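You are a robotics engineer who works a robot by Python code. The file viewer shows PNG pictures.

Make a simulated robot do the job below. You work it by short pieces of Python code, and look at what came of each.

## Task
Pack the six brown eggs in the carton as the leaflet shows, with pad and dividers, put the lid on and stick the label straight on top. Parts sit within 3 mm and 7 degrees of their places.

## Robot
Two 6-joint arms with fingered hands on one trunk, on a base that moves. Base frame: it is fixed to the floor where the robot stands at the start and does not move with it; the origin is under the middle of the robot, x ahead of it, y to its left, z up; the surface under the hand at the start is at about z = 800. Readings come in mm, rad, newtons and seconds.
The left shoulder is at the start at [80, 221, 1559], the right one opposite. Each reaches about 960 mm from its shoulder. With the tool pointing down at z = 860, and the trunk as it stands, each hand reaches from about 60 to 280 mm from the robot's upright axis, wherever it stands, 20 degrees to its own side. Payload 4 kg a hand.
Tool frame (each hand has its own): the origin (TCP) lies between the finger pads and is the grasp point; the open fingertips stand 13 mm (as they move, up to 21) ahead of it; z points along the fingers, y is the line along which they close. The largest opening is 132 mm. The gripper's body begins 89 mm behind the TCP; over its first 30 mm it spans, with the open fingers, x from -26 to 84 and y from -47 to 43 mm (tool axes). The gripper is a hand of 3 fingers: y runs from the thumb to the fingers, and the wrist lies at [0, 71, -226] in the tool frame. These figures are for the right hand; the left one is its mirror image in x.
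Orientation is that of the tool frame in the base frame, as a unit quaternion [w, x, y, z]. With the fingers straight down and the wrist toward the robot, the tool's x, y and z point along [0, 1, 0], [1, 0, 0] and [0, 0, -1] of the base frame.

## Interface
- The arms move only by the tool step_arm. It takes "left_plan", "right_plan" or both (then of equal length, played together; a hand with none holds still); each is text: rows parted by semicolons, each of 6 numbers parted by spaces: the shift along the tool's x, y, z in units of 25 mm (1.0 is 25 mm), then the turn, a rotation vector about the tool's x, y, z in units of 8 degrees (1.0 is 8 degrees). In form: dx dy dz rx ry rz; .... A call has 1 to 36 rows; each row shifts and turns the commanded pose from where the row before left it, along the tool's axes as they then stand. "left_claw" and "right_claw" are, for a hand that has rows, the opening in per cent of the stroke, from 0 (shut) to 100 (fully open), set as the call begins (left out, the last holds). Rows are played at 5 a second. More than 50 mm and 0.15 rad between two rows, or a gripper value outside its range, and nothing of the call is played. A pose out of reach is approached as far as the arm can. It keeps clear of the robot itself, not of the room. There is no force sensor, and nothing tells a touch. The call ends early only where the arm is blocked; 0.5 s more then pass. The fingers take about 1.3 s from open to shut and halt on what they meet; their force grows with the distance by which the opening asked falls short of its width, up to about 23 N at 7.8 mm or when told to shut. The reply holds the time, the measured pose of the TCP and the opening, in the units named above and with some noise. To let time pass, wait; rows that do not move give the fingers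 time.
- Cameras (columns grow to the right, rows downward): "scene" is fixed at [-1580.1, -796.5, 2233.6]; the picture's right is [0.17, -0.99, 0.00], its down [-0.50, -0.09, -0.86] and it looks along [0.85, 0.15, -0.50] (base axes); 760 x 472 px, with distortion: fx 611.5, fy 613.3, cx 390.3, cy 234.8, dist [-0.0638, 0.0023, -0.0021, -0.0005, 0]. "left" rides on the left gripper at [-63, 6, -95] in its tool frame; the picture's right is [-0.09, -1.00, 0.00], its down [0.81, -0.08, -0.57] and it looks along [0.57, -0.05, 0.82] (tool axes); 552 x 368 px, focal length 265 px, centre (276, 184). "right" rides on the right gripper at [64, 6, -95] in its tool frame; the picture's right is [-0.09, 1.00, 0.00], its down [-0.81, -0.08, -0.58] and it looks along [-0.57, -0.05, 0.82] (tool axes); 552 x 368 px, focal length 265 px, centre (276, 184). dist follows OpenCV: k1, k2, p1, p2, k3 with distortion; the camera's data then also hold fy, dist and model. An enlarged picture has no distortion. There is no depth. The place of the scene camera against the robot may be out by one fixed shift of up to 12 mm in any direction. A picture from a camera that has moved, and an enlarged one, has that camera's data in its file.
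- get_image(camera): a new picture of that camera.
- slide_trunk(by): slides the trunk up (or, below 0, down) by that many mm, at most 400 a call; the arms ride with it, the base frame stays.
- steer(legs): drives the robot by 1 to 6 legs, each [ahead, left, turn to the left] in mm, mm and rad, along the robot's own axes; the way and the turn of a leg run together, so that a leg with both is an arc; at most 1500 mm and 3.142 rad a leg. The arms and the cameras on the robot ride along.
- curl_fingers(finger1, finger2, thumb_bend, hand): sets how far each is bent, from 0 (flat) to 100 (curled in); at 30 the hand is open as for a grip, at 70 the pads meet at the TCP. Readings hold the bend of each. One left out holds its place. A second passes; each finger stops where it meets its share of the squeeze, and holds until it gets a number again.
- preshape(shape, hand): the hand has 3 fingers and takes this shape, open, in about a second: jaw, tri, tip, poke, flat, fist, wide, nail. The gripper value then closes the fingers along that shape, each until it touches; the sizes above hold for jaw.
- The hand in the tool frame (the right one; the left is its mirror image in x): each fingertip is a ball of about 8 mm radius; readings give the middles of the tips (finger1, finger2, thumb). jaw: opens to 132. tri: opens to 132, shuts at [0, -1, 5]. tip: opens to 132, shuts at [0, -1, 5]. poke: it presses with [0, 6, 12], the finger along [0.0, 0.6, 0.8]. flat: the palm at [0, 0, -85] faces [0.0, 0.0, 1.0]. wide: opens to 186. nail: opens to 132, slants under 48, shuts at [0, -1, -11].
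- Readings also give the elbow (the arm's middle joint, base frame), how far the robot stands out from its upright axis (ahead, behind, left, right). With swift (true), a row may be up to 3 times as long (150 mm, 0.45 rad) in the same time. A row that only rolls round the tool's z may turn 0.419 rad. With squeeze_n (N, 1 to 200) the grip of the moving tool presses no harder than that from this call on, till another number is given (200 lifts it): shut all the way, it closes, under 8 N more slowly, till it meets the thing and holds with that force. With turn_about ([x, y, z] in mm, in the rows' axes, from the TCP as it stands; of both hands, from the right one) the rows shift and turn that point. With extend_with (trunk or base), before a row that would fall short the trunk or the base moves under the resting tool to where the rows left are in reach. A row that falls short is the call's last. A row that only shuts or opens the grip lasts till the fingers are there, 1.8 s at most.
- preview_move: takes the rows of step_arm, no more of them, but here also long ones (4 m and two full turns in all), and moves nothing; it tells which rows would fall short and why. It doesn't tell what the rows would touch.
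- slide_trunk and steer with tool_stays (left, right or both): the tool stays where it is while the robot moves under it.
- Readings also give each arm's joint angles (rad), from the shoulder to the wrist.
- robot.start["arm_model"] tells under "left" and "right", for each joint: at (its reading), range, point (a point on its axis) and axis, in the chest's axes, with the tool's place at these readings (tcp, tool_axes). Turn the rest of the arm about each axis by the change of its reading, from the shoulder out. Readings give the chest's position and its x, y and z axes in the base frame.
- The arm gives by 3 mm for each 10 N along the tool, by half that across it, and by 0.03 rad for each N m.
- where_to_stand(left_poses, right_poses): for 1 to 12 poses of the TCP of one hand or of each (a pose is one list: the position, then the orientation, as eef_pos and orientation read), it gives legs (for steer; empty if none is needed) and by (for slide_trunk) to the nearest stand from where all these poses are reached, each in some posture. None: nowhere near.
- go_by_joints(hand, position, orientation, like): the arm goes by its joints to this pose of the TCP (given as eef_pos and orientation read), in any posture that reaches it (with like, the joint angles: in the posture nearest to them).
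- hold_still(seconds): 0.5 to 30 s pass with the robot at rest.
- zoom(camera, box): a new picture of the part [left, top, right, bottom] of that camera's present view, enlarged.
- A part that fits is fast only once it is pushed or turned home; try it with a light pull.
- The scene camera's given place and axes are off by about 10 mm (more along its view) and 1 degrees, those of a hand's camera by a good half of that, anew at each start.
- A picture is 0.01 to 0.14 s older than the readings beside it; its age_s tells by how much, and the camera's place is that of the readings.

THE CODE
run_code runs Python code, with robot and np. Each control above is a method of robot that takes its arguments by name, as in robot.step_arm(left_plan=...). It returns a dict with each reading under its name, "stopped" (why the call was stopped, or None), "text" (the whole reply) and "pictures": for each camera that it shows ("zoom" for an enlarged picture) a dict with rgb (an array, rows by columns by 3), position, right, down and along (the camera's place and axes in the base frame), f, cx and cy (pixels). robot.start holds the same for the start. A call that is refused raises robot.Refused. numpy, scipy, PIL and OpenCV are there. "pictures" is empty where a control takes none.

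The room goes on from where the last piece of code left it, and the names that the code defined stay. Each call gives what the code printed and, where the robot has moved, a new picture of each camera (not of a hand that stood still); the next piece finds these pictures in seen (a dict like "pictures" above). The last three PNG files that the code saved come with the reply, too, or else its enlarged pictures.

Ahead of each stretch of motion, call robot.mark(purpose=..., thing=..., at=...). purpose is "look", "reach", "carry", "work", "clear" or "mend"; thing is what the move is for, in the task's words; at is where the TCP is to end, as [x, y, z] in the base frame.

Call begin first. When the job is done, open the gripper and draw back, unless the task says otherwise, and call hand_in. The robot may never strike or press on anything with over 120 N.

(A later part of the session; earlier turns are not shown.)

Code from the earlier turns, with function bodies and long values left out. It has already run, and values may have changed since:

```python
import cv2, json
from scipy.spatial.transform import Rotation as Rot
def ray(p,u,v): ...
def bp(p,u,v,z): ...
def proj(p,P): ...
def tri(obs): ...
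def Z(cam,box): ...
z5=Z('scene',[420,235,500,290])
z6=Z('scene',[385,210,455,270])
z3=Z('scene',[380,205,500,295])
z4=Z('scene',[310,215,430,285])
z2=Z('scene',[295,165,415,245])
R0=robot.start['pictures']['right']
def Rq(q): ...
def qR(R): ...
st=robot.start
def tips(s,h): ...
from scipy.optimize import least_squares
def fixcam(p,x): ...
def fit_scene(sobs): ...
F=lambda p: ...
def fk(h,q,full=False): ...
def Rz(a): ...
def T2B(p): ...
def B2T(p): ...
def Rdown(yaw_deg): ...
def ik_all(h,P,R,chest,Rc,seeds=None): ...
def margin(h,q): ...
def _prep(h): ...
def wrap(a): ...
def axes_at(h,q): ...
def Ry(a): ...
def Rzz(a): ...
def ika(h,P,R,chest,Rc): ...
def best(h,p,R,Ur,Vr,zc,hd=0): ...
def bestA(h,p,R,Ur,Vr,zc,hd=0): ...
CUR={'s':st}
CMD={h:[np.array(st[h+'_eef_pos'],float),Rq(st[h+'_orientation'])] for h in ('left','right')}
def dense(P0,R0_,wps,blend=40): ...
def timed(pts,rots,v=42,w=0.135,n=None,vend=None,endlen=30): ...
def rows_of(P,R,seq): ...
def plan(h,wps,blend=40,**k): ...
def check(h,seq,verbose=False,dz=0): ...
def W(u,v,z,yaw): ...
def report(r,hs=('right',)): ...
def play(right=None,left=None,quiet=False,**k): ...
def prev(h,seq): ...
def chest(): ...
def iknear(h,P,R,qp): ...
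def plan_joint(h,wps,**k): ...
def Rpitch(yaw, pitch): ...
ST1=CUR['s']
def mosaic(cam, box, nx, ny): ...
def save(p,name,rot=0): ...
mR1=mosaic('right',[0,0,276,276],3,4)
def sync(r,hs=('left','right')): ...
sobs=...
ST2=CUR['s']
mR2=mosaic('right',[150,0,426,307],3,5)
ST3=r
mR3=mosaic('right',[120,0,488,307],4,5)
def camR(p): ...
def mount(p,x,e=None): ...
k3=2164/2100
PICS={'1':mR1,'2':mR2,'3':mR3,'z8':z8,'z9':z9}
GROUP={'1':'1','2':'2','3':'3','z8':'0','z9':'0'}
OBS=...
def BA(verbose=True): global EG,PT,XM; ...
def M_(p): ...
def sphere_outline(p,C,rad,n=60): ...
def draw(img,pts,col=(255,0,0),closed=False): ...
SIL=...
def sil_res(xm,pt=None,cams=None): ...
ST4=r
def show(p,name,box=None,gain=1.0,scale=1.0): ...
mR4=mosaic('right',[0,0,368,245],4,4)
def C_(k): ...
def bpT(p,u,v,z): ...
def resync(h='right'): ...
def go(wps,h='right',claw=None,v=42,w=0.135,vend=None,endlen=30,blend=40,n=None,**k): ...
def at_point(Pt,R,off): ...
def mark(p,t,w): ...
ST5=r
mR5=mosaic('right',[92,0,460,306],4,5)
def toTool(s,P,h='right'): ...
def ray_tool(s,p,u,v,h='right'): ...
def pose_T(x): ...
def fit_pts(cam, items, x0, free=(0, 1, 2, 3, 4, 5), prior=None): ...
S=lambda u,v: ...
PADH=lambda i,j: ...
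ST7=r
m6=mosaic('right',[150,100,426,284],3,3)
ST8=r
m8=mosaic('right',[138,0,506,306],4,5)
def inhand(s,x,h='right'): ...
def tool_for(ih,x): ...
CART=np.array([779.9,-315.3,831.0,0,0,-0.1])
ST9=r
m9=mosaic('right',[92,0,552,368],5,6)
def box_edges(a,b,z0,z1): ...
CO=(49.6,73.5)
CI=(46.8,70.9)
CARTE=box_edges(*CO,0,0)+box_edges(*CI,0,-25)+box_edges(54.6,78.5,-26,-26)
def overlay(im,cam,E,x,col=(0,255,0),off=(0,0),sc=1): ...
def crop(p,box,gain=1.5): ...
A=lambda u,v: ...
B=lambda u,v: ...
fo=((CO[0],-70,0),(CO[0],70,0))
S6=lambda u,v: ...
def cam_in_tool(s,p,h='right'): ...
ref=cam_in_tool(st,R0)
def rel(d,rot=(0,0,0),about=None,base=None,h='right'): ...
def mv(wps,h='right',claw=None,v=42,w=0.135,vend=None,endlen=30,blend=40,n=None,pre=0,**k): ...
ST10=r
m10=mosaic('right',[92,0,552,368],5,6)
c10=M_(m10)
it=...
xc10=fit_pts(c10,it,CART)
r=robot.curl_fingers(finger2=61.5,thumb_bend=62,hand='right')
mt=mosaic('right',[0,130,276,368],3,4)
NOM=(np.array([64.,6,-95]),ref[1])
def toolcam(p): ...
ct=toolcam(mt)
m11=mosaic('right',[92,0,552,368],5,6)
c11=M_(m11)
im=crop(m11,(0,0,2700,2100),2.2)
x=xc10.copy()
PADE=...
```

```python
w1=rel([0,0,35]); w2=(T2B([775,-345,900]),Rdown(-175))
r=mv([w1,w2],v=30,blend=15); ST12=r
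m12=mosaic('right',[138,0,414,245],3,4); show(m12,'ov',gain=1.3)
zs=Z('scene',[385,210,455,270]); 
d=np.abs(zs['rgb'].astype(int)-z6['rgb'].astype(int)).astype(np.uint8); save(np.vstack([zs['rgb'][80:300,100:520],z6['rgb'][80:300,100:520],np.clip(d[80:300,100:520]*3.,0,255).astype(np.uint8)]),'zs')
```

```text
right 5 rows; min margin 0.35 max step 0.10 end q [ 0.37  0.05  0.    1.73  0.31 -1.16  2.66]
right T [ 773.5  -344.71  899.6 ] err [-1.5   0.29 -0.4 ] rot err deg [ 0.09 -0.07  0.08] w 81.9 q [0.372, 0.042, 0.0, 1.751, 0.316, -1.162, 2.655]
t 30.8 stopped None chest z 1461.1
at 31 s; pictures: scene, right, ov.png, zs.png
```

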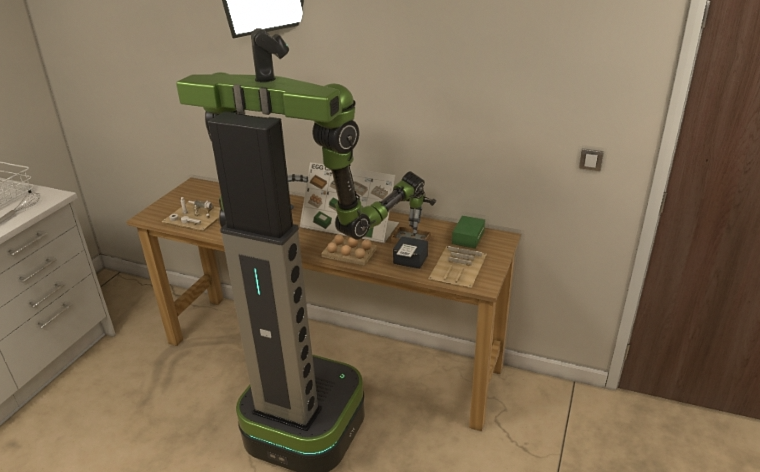

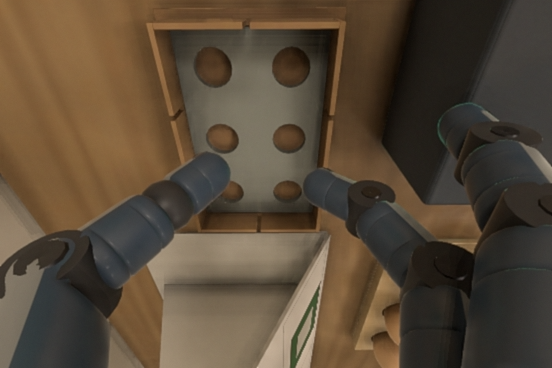

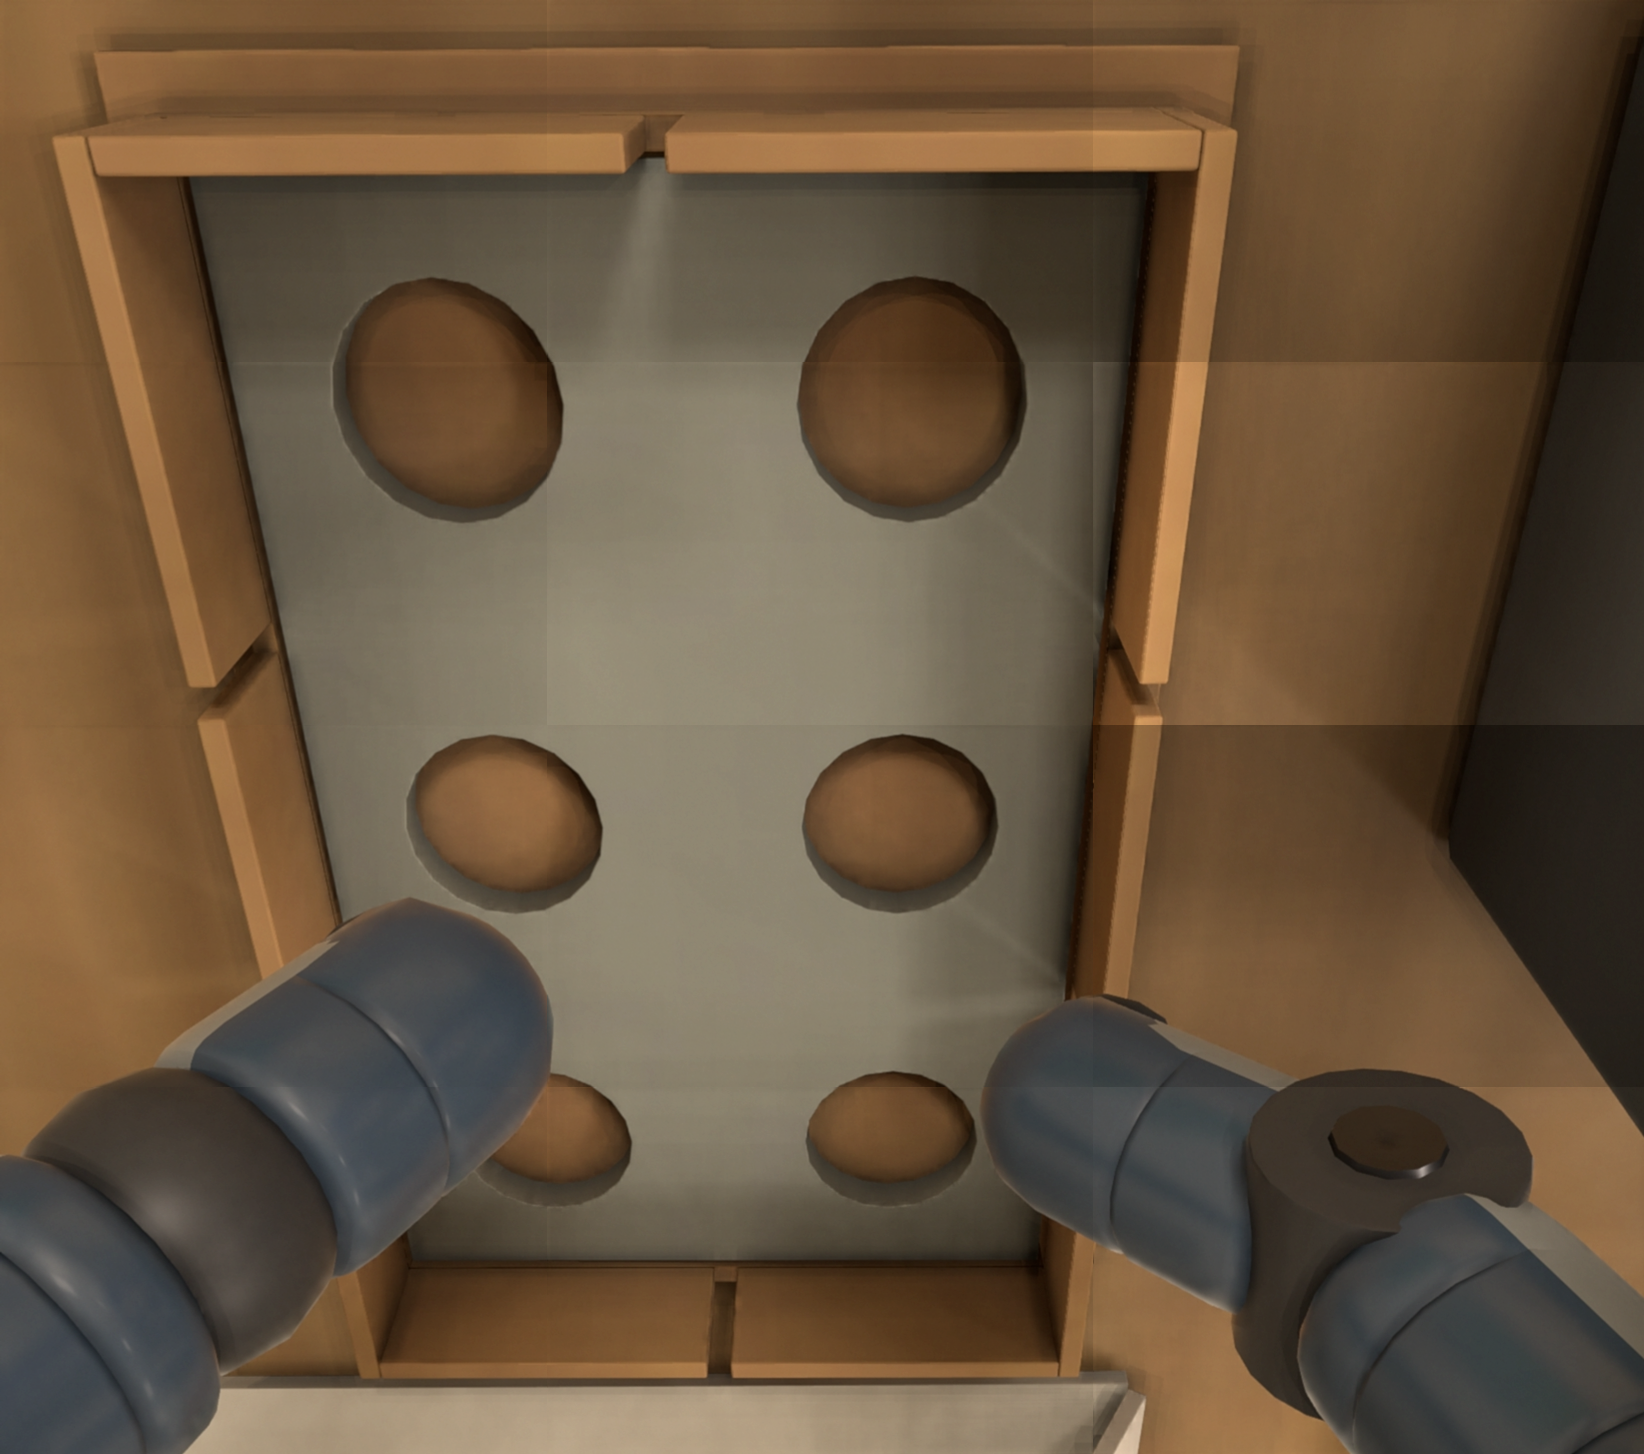

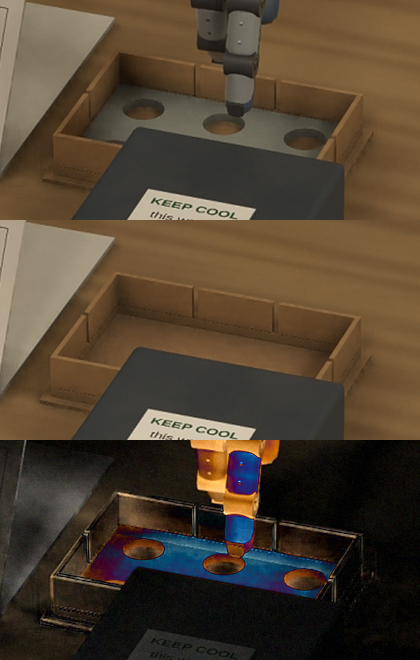

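```python
c12=M_(m12)
CP={(CO[0],-CO[1],0):(54,138),(-CO[0],-CO[1],0):(1237,130),(CO[0],CO[1],0):(362,1378),(-CO[0],CO[1],0):(1078,1377),(CI[0],-CI[1],0):(97,176),(-CI[0],-CI[1],0):(1197,169),(CI[0],CI[1],0):(381,1361),(-CI[0],CI[1],0):(1058,1363),
(1.7,-CI[1],0):(626,174),(-1.7,-CI[1],0):(667,173),(1.7,CO[1],0):(706,1377),(-1.7,CO[1],0):(731,1377),(CO[0],-25.7,0):(190,686),(CO[0],-22.3,0):(198,719),(-CO[0],-25.7,0):(1168,683),(-CO[0],-22.3,0):(1162,717),(54.6,-78.5,-25):(95,53),(-54.6,-78.5,-25):(1239,46)}
xc12=fit_pts(c12,[('p',k,v) for k,v in CP.items()],CART)
P,R=pose_T(xc12)
for k,v in CP.items():
    o,d=ray(c12,*v);o=R.T@(o-P);d=R.T@d; print(k,(o+d*(k[2]-o[2])/d[2])[:2])
```

```text
pose [ 785.76 -315.84  829.53    0.24    0.36    0.41] rms px 1.4 max 2.6
(49.6, -73.5, 0) [ 49.64 -73.58]
(-49.6, -73.5, 0) [-49.67 -73.68]
(49.6, 73.5, 0) [49.64 73.85]
(-49.6, 73.5, 0) [-49.54  73.59]
(46.8, -70.9, 0) [ 46.77 -70.79]
(-46.8, -70.9, 0) [-46.7  -70.87]
(46.8, 70.9, 0) [46.44 70.54]
(-46.8, 70.9, 0) [-46.56  70.88]
(1.7, -70.9, 0) [  1.7  -70.73]
(-1.7, -70.9, 0) [ -1.79 -70.79]
(1.7, 73.5, 0) [ 1.88 73.62]
(-1.7, 73.5, 0) [-1.58 73.62]
(49.6, -25.7, 0) [ 49.65 -25.75]
(49.6, -22.3, 0) [ 49.67 -22.22]
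(-49.6, -25.7, 0) [-49.78 -25.77]
(-49.6, -22.3, 0) [-49.61 -22.15]
(54.6, -78.5, -25) [ 54.37 -78.65]
(-54.6, -78.5, -25) [-54.33 -78.67]
at 31 s; pictures: none, as the robot has not moved
```

```python
CART=xc12.copy();CART[3:5]=0
mark('reach','long divider',W(752.2,-569.2,826,-179.7))
r=mv([W(755,-450,905,-180),W(752.5,-569.2,895,-179.7),W(752.5,-569.2,850,-179.7)],claw=13,blend=25,vend=15,endlen=10); ST13=r
print(r['right_fingertips'],r['right_shape'])
m13=mosaic('right',[138,0,414,306],3,5); show(m13,'ov',gain=1.2,scale=0.8)
```

```text
right 9 rows; min margin 0.37 max step 0.12 end q [ 0.8   0.35  0.    1.2   0.55 -1.09  2.19]
right T [ 753.37 -567.69  850.1 ] err [0.87 1.51 0.1 ] rot err deg [-0.06 -0.25 -0.18] w 17.2 q [0.806, 0.326, 0.0, 1.234, 0.55, -1.096, 2.199]
t 33.9 stopped None chest z 1460.5
[[11.7, 15.8, 5.6], [-12.1, 15.9, 5.2], [-0.3, -17.0, 4.0]] jaw
at 34 s; pictures: scene, right, ov.png
```

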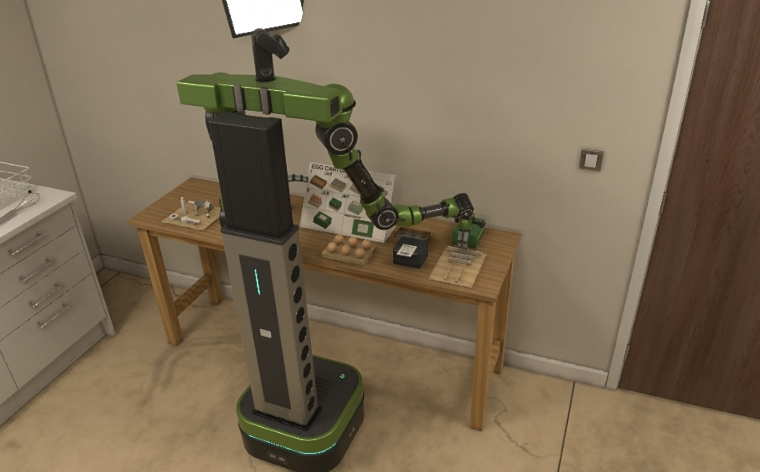

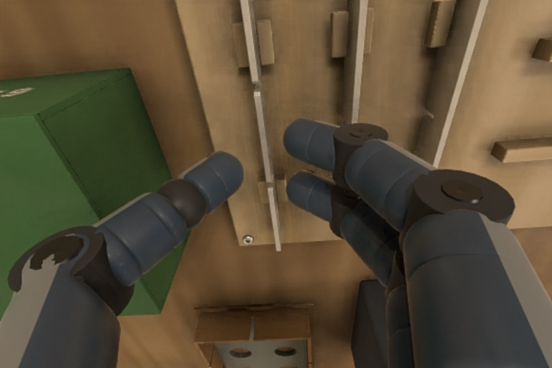

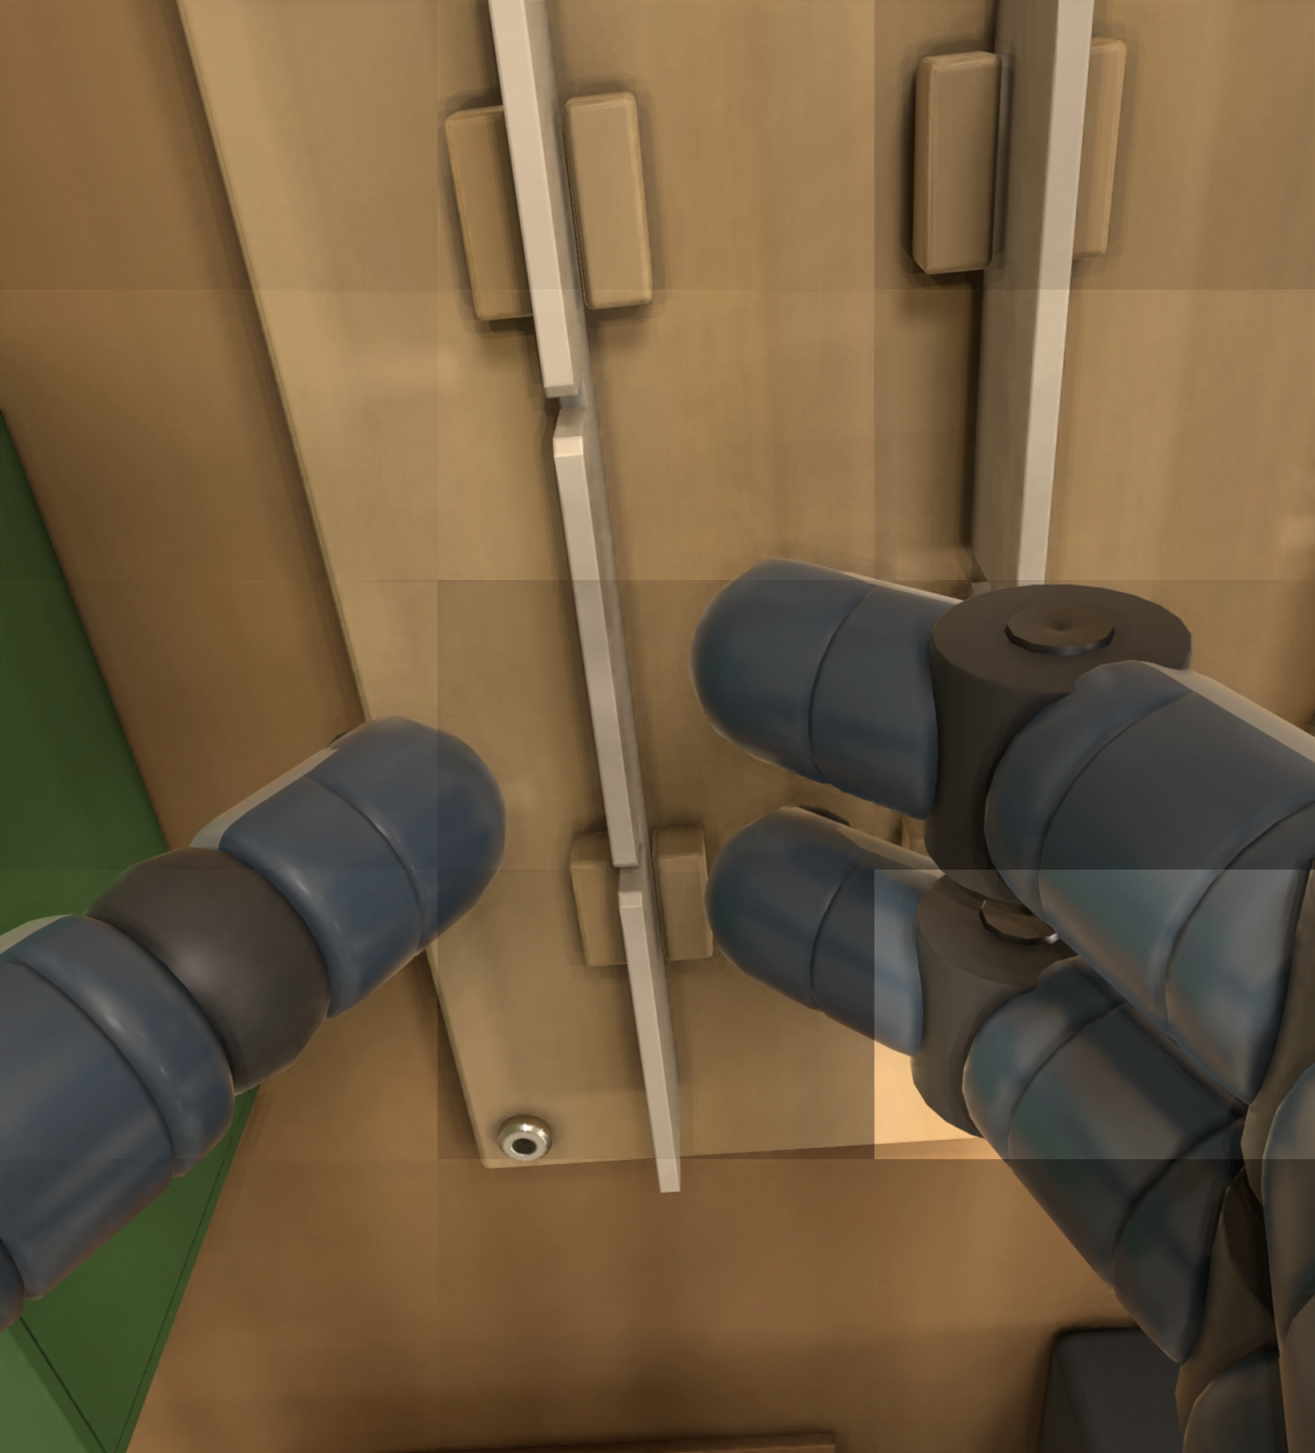

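```python
NOMP=np.array([64.2,6.5,-94.9]); NOMR=Rot.from_matrix([cam_in_tool(s_,p)[1] for s_,p in [(st,R0),(ST1,mR1),(ST2,mR2),(ST3,mR3),(ST4,mR4),(ST5,mR5),(ST7,m6),(ST8,m8),(ST9,m9),(ST10,m10),(ST12,m12),(ST13,m13)]]).mean().as_matrix()
def tool_est(s,p):
    R2=camR(p)@NOMR.T; R1=Rq(s['right_orientation']); R=Rot.from_matrix([R1,R2]).mean().as_matrix()
    return 0.5*(np.array(s['right_eef_pos'])+np.array(p['position'])-R@NOMP),R
def cam_at(p,tool,xm=None):
    xm=XT if xm is None else xm
    C=tool[1]@NOMR@Rot.from_rotvec(xm[:3]).as_matrix(); q=dict(p)
    q.update(position=tool[0]+tool[1]@(NOMP+xm[3:6]),right=C[:,0],down=C[:,1],along=C[:,2]); return q
EYE=(np.zeros(3),np.eye(3))
S8=lambda L:[(u/.8,v/.8) for u,v in L]
ft=np.array(ST13['right_fingertips']);f3=np.array(ST3['right_fingertips'])
SILT=[(SIL[0][0],[0,-74.8,4.2],SIL[0][2]),(SIL[1][0],[12,74.2,4.9],SIL[1][2]),(SIL[2][0],[-12,74.2,4.9],SIL[2][2]),
(m13,[0,ft[2][1],ft[2][2]],S8([(430,727),(470,748),(497,785),(506,825),(498,865)])),(m13,[12,15.85,5.4],S8([(740,577),(705,615),(692,660),(702,700),(730,735)])),(m13,[-12,15.85,5.4],S8([(750,825),(718,860),(705,905),(715,940),(745,970)]))]
TP={'0':tool_est(st,R0),'1':tool_est(ST1,mR1),'2':tool_est(ST2,mR2),'3':tool_est(ST3,mR3),'4':tool_est(ST4,mR4),'5':tool_est(ST5,mR5),'13':tool_est(ST13,m13),'12':tool_est(ST12,m12)}
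PICS.update({'5':mR5,'13':m13,'12':m12});GROUP.update({'5':'5','13':'13','12':'12'})
OBS['padNL']['5']=S(947,1093);OBS['bs1']['13']=(524/.8,1143/.8);OBS['dLL']['13']=(670/.8,1191/.8)
OBS['padFR']={'4':(1187,35)}; OBS.pop('padFR')
def BA2():
    global XT,PT,TPE
    names=list(OBS);gs=sorted(set(GROUP[k] for n in names for k in OBS[n]))
    def unpack(x): return x[:7],dict(zip(gs,x[7:7+6*len(gs)].reshape(-1,6))),dict(zip(names,x[7+6*len(gs):].reshape(-1,3)))
    def tp(g,e): return (TP[g][0]+e[3:],Rot.from_rotvec(e[:3]).as_matrix()@TP[g][1])
    def f(x):
        xm,eg,pt=unpack(x); cams={k:cam_at(p,tp(GROUP[k],eg[GROUP[k]]),xm) for k,p in PICS.items() if GROUP[k] in eg}
        r=[(proj(cams[k],pt[n])-uv)/(1.2 if PICS[k]['f']>1000 else 0.9) for n in names for k,uv in OBS[n].items()]
        sl=[]
        for p,C,uvs in SILT:
            q=cam_at(p,EYE,xm)
            for u,v in uvs:
                o,d=ray(q,u,v); sl.append((np.linalg.norm(np.cross(C-o,d))-8-xm[6])/0.8)
        f.sl=np.array(sl)*0.8
        return np.concatenate([np.ravel(r),xm[:3]/0.01,xm[3:6]/7,[xm[6]/0.5],sl]+[np.r_[e[:3]/0.0015,e[3:]/0.7] for e in eg.values()])
    X0=[PT[n] if n in PT else tri([(M_(PICS[k]),*uv) for k,uv in OBS[n].items()])[0] for n in names]
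    s=least_squares(f,np.r_[np.zeros(7+6*len(gs)),np.ravel(X0)],x_scale='jac')
    XT,eg,PT=unpack(s.x); sd=np.sqrt(np.diag(np.linalg.inv(s.jac.T@s.jac))); TPE={g:tp(g,e) for g,e in eg.items()}
    print('mount deg',np.degrees(XT[:3]),'mm',XT[3:],'sd',np.degrees(sd[:3]),sd[3:6],'cost',s.cost);print(f.sl)
    for g,e in eg.items(): print(g,np.degrees(e[:3]),B2T(e[3:]))
    for n in names: print(n,B2T(PT[n]))
BA2()
```

```text
mount deg [-0.51  0.3  -0.24] mm [-7.44  2.43  9.18  0.04] sd [0.09 0.09 0.09] [0.41 0.32 0.57] cost 20.832207614871255
[ 0.64  0.01 -0.43 -0.51 -0.28  0.02  0.07  0.22  0.21  0.36  0.26  0.37  0.14 -0.49  0.23  0.08 -0.04  0.04  0.2  -0.66 -0.46 -0.15 -0.17 -0.17
 -0.16 -0.04  0.39  0.38  0.06]
0 [ 0.01 -0.01  0.02] [-0.19 -0.11 -0.41]
1 [ 0.05 -0.05  0.01] [0.01 0.53 0.26]
13 [0.   0.01 0.01] [-0.23  0.17 -0.14]
2 [ 0.02  0.02 -0.  ] [ 0.26  0.25 -0.1 ]
3 [-0.04  0.04 -0.01] [-0.05 -0.65  0.11]
4 [-0.01 -0.04 -0.02] [-0.15 -0.56  0.  ]
5 [ 0.01 -0.   -0.01] [0.35 0.37 0.26]
cNR [ 730.72 -389.61  829.38]
cNL [ 730.78 -241.08  830.17]
cFL [ 830.69 -241.64  830.14]
cFR [ 830.97 -389.56  829.67]
lFR [ 629.07 -398.24  877.19]
lFL [ 628.37 -338.11  877.27]
lNL [ 548.35 -339.06  877.47]
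lNR [ 548.98 -399.1   877.26]
s1 [ 594.18 -194.41  823.09]
s2 [592.29 -12.46 824.58]
bs1 [ 774.43 -488.54  809.16]
bs2 [ 530.25 -491.16  809.08]
epFR [ 662.15 -201.    820.42]
epNR [ 526.25 -202.81  821.32]
lfF [ 908.91 -211.01  803.65]
fFR [ 835.83 -394.8   803.61]
fNR [ 725.74 -394.62  803.96]
fNL [ 726.26 -236.    803.36]
padFL [ 629.03 -501.31  823.  ]
padNL [ 536.29 -502.37  823.64]
lfC [ 716.31 -212.98  806.92]
dLL [ 752.69 -496.91  826.6 ]
d2L [ 712.61 -520.85  827.09]
d3L [ 672.78 -521.27  827.16]
at 34 s; pictures: none, as the robot has not moved
```

```python
K=1.008
CO=(50.0,74.1);CI=(47.15,71.4);SV=24.2;SW=1.75
CARTE=box_edges(*CO,0,0)+box_edges(*CI,0,-20)+box_edges(54.8,79.3,-25.5,-25.5)
for s_ in (1,-1):
    for v in (-SV-SW,-SV+SW,SV-SW,SV+SW): CARTE+= [((s_*CO[0],v,0),(s_*CI[0],v,0)),((s_*CI[0],v,0),(s_*CI[0],v,-20))]
    for u in (-SW,SW): CARTE+=[((u,s_*CO[1],0),(u,s_*CI[1],0)),((u,s_*CI[1],0),(u,s_*CI[1],-20))]
def camC(p,h='right'): return cam_at(p,CMD[h])   # camera placed by the commanded pose
CP={tuple(np.array(k)*K):v for k,v in CP.items()}
CART=fit_pts(cam_at(m12,tool_est(ST12,m12)),[('p',k,v) for k,v in CP.items()],CART); CART[3:5]=0
print('tool est - cmd',B2T(tool_est(ST13,m13)[0]-CMD['right'][0]))
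c13=camC(m13); E=lambda u,v:(u/.8,v/.8); LD=73.85;T_=1.25
it=[('p',(T_,LD,0),E(660,1191)),('p',(-T_,LD,0),E(680,1191)),('p',(T_,-26.4,0),E(545,386)),('p',(-T_,-26.4,0),E(574,386)),('p',(T_,-22,0),E(555,456)),('p',(-T_,-22,0),E(583,456)),('p',(T_,22,0),E(612,865)),('p',(-T_,22,0),E(637,865)),('p',(T_,26.4,0),E(621,906)),('p',(-T_,26.4,0),E(643,906)),('l',(T_,-50,0),(T_,0,0),E(489,1)),('l',(-T_,-50,0),(-T_,0,0),E(523,1))]
xd=fit_pts(c13,it,[752,-569,827,0,0,0],free=(0,1,2,5))
for u,v in [(1058,1),(1093,1),(1019,584),(1046,584)]: print(bpT(c13,*E(u,v),xd[2]))
```

```text
pose [ 784.6  -316.58  829.69    0.18    0.35    0.39] rms px 1.4 max 2.6
tool est - cmd [ 0.01  1.24 -0.57]
pose [ 753.62 -571.98  827.69    0.      0.      0.89] rms px 5.2 max 12.3
[ 715.61 -622.14  827.69]
[ 713.15 -621.94  827.69]
[ 714.65 -578.45  827.69]
[ 712.21 -578.25  827.69]
at 34 s; pictures: none, as the robot has not moved
```

```python
wg=W(753.1,-571.8,825.9,-179.2)
r=mv([wg],v=12)
r=play(right=[wg],right_claw=0,squeeze_n=14); print(r['right_fingertips'])
mark('carry','long divider',W(784.5,-316.5,828,-179.6))
r=mv([rel([0,0,30])],v=12); ST14=r; print(r['right_fingertips'])
m14=mosaic('right',[184,0,368,368],2,6); show(m14,'ov',gain=1.2,scale=0.7)
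zs=Z('scene',[430,220,500,275]); save(zs,'zs')
```

```text
right 4 rows; min margin 0.82 max step 0.04 end q [ 0.81  0.36  0.    1.1   0.58 -1.03  2.13]
right T [ 751.98 -569.91  825.2 ] err [-1.12  1.89 -0.7 ] rot err deg [ 0.02 -0.16 -0.27] w 17.2 q [0.81, 0.351, 0.0, 1.126, 0.579, -1.033, 2.138]
t 35.2 stopped None chest z 1460.5
right T [ 752.43 -570.63  823.9 ] err [-0.67  1.17 -2.  ] rot err deg [ 0.11 -0.23 -0.27] w 0.8 q [0.81, 0.351, 0.0, 1.124, 0.579, -1.031, 2.136]
t 36.4 stopped None chest z 1460.4
[[11.9, 6.7, 4.9], [-12.4, 7.7, 5.2], [0.4, -7.3, 2.7]]
right 5 rows; min margin 0.81 max step 0.03 end q [ 0.81  0.35  0.    1.22  0.55 -1.11  2.19]
right T [ 752.9  -570.44  855.1 ] err [-0.2   1.36 -0.8 ] rot err deg [ 0.03 -0.32 -0.27] w 1.7 q [0.81, 0.333, 0.0, 1.239, 0.552, -1.114, 2.196]
t 37.8 stopped None chest z 1460.5
[[12.7, 5.6, 5.5], [-11.9, 6.6, 4.0], [0.4, -7.3, 2.7]]
at 38 s; pictures: scene, right, ov.png, zs.png
```

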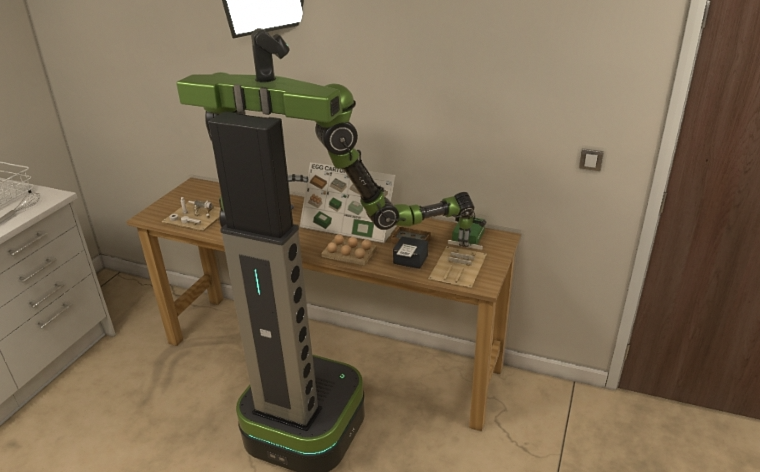

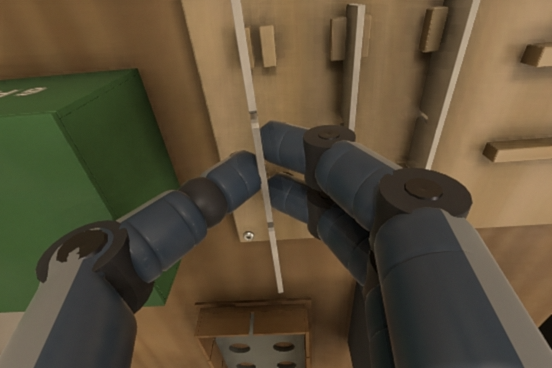

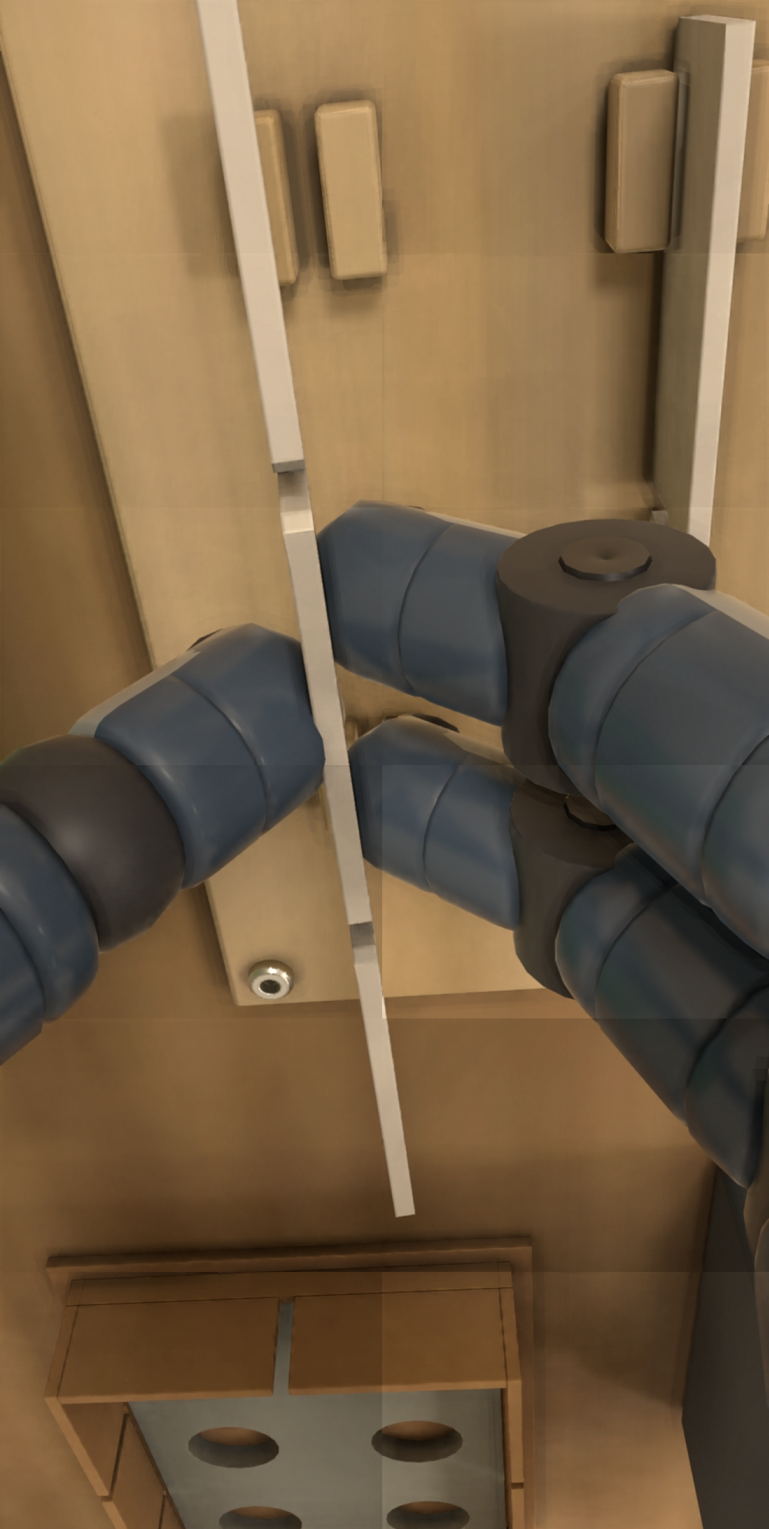

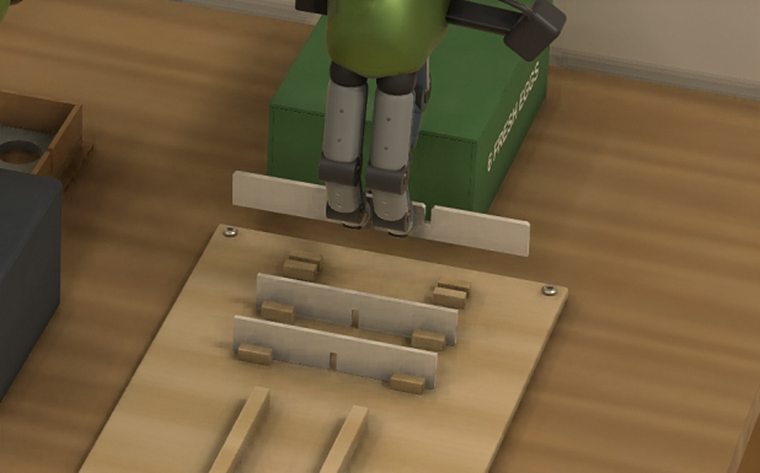

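```python
out=[crop(m14,(330,600,530,850),1.3),crop(m14,(430,1230,630,1480),1.3),crop(m14,(470,1560,670,1810),1.3),crop(m14,(220,0,420,250),1.3)]
show(np.hstack(out),'ov',scale=2.5)
c14=camC(m14); Sx=lambda u,v:(u/.7,v/.7)
it=[('p',(T_,LD,0),Sx(395.5,1216)),('p',(-T_,LD,0),Sx(414.5,1215)),('l',(T_,-50,0),(T_,0,0),Sx(196,1)),('l',(-T_,-50,0),(-T_,0,0),Sx(236,1)),('p',(T_,-26.6,0),Sx(271,462)),('p',(-T_,-26.6,0),Sx(302,460)),('p',(T_,-21.8,0),Sx(285,533)),('p',(-T_,-21.8,0),Sx(314,531)),('p',(T_,21.8,0),Sx(348,923)),('p',(-T_,21.8,0),Sx(370,922)),('p',(T_,26.6,0),Sx(355,963)),('p',(-T_,26.6,0),Sx(377,962))]
xd=fit_pts(c14,it,[753,-571,858,0,0,0],free=(0,1,2,3,5))
P,R=pose_T(xd); o=R.T@(c14['position']-P); print('camera in divider frame',o,np.degrees(np.arctan2(o[0],o[2])))
```

```text
pose [ 753.51 -572.77  860.94   -0.67    0.      1.47] rms px 4.5 max 9.8
camera in divider frame [ -9.99 -56.61  80.02] -7.119541871603257
at 38 s; pictures: ov.png
```

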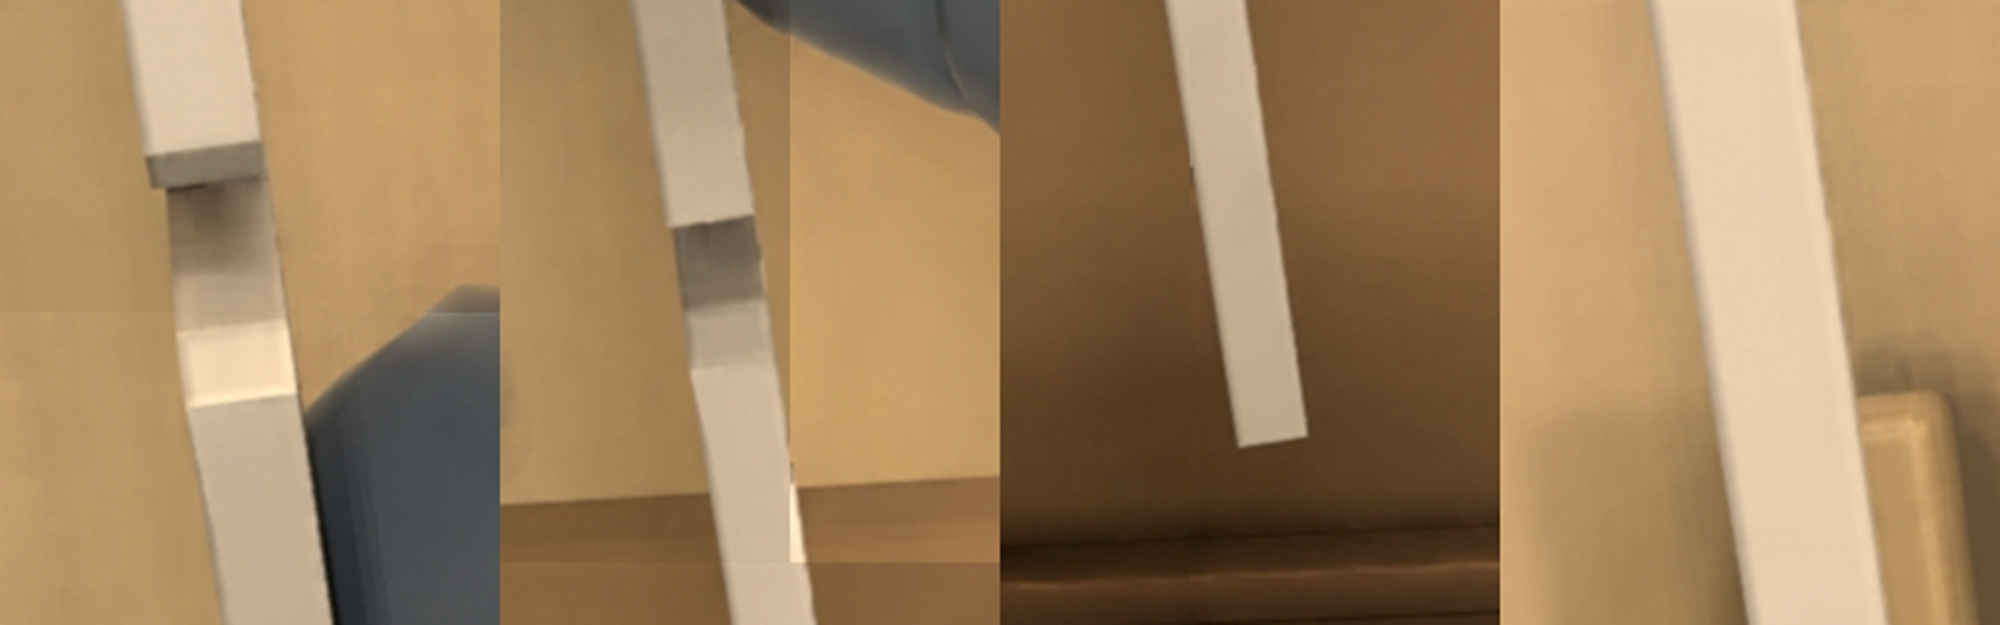

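```python
sob2=[(z5,PT['bs1'],(272,103)),(z5,PT['bs2'],(126,366)),(z4,PT['s1'],(373,255)),(z6,PT['lFL'],(247,269)),(z6,PT['lFR'],(353,286)),(z6,PT['lNL'],(195,347)),(z6,PT['lNR'],(308,367)),(z6,PT['cNL'],(150,215)),(z6,PT['cFL'],(218,133)),(z6,PT['cFR'],(461,177)),(z5,PT['padFL'],(211,235)),(z5,PT['padNL'],(153,340)),(z4,PT['epNR'],(347,316)),(z4,PT['epFR'],(423,208)),(z2,PT['lfF'],(641,339))]
xs,fun=fit_scene(sob2+sobs[:6]); print(np.degrees(xs[:3]),xs[3:],fun*2)
for hw in (2.4,2.7,3.0,3.3):
    it=[('p',(T_,LD,0),Sx(395.5,1216.5)),('p',(-T_,LD,0),Sx(414.7,1214)),('l',(T_,-50,0),(T_,0,0),(280,1)),('l',(-T_,-50,0),(-T_,0,0),(338,1)),('p',(T_,-SV-hw,0),(388,662)),('p',(-T_,-SV-hw,0),(434,656.5)),('p',(T_,-SV+hw,0),(406,763)),('p',(-T_,-SV+hw,0),(449,757)),('p',(T_,SV-hw,0),(497,1321)),('p',(-T_,SV-hw,0),(531,1316)),('p',(T_,SV+hw,0),(506,1378)),('p',(-T_,SV+hw,0),(539,1375))]
    xd=fit_pts(c14,it,[753,-571,858,0,-6.2,0],free=(0,1,2,3,5))
im=zs['rgb'].copy(); DIVE=box_edges(T_,LD,0,-20)
im=cv2.resize(im[140:280,200:560],None,fx=4,fy=4,interpolation=cv2.INTER_CUBIC)
show(im,'ov')
```

```text
[0.98 1.21 0.26] [  2.35 -11.31   0.28] [ 1.58 -1.63  0.6  -0.03 -0.19 -0.06  0.99  0.33  3.    3.34  0.36  0.34 -2.46  1.72 -0.27  2.4  -3.56 -1.43 -0.68 -0.31  0.61 -0.46  0.94 -1.85
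 -3.13 -3.34 -2.04  1.02 -0.48  0.17  0.37  1.    1.02 -0.53  1.83 -1.94 -0.9   1.28  2.22  0.08 -0.38 -0.24  2.27  2.81  0.62  0.47 -2.26  0.06]
pose [ 753.44 -572.94  861.33   -0.83   -6.2     1.48] rms px 4.2 max 8.8
pose [ 753.49 -572.71  860.93   -0.6    -6.2     1.5 ] rms px 1.8 max 3.3
pose [ 753.54 -572.42  860.44   -0.33   -6.2     1.52] rms px 1.2 max 2.8
pose [ 753.6  -572.08  859.87   -0.01   -6.2     1.54] rms px 3.6 max 8.4
at 38 s; pictures: ov.png
```

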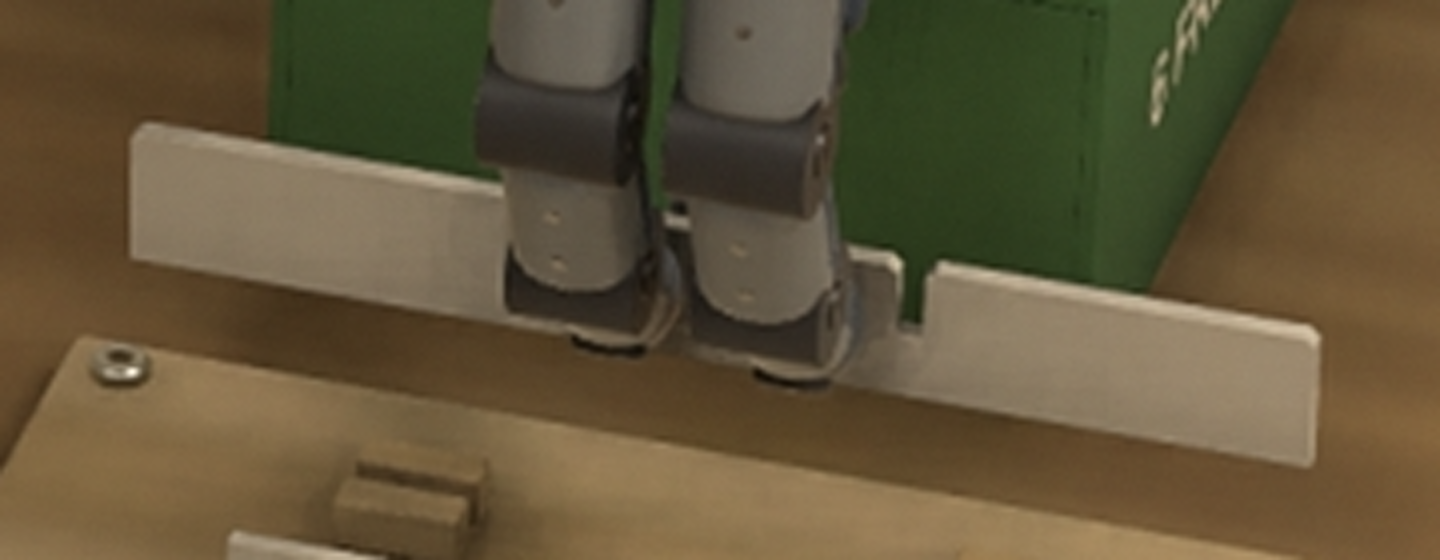

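```python
def inhandC(x,h='right'):
    P,R=pose_T(np.array(x,float));Pt,Rt=CMD[h]; return Rt.T@(P-Pt),Rt.T@R
IH=inhandC([753.52,-572.5,860.6,-0.4,-6.2,1.5])
yaw=CART[5]
r=mv([tool_for(IH,[760,-520,872,0,-3,1]),tool_for(IH,[CART[0],-345,872,0,0,yaw]),tool_for(IH,[CART[0],CART[1]-1,866,0,0,yaw]),tool_for(IH,[CART[0],CART[1]-1,853.5,0,0,yaw])],blend=15,vend=8,endlen=6); ST15=r
print(r['right_fingertips'])
m15=mosaic('right',[92,0,460,368],4,6); show(m15,'ov',gain=1.3,scale=0.7)
zs=Z('scene',[385,205,455,260]); save(zs,'zs')
```

```text
right 10 rows; min margin 0.15 max step 0.11 end q [ 0.27  0.1   0.    1.54  0.17 -1.08  2.85]
right T [ 782.45 -314.75  848.7 ] err [-1.24  2.09 -0.18] rot err deg [ 0.04 -0.21  0.09] w 0.9 q [0.265, 0.089, 0.0, 1.562, 0.169, -1.079, 2.848]
t 41.0 stopped None chest z 1460.8
[[12.7, 5.6, 5.5], [-11.9, 6.6, 4.0], [0.4, -7.3, 2.7]]
at 41 s; pictures: scene, right, ov.png, zs.png
```

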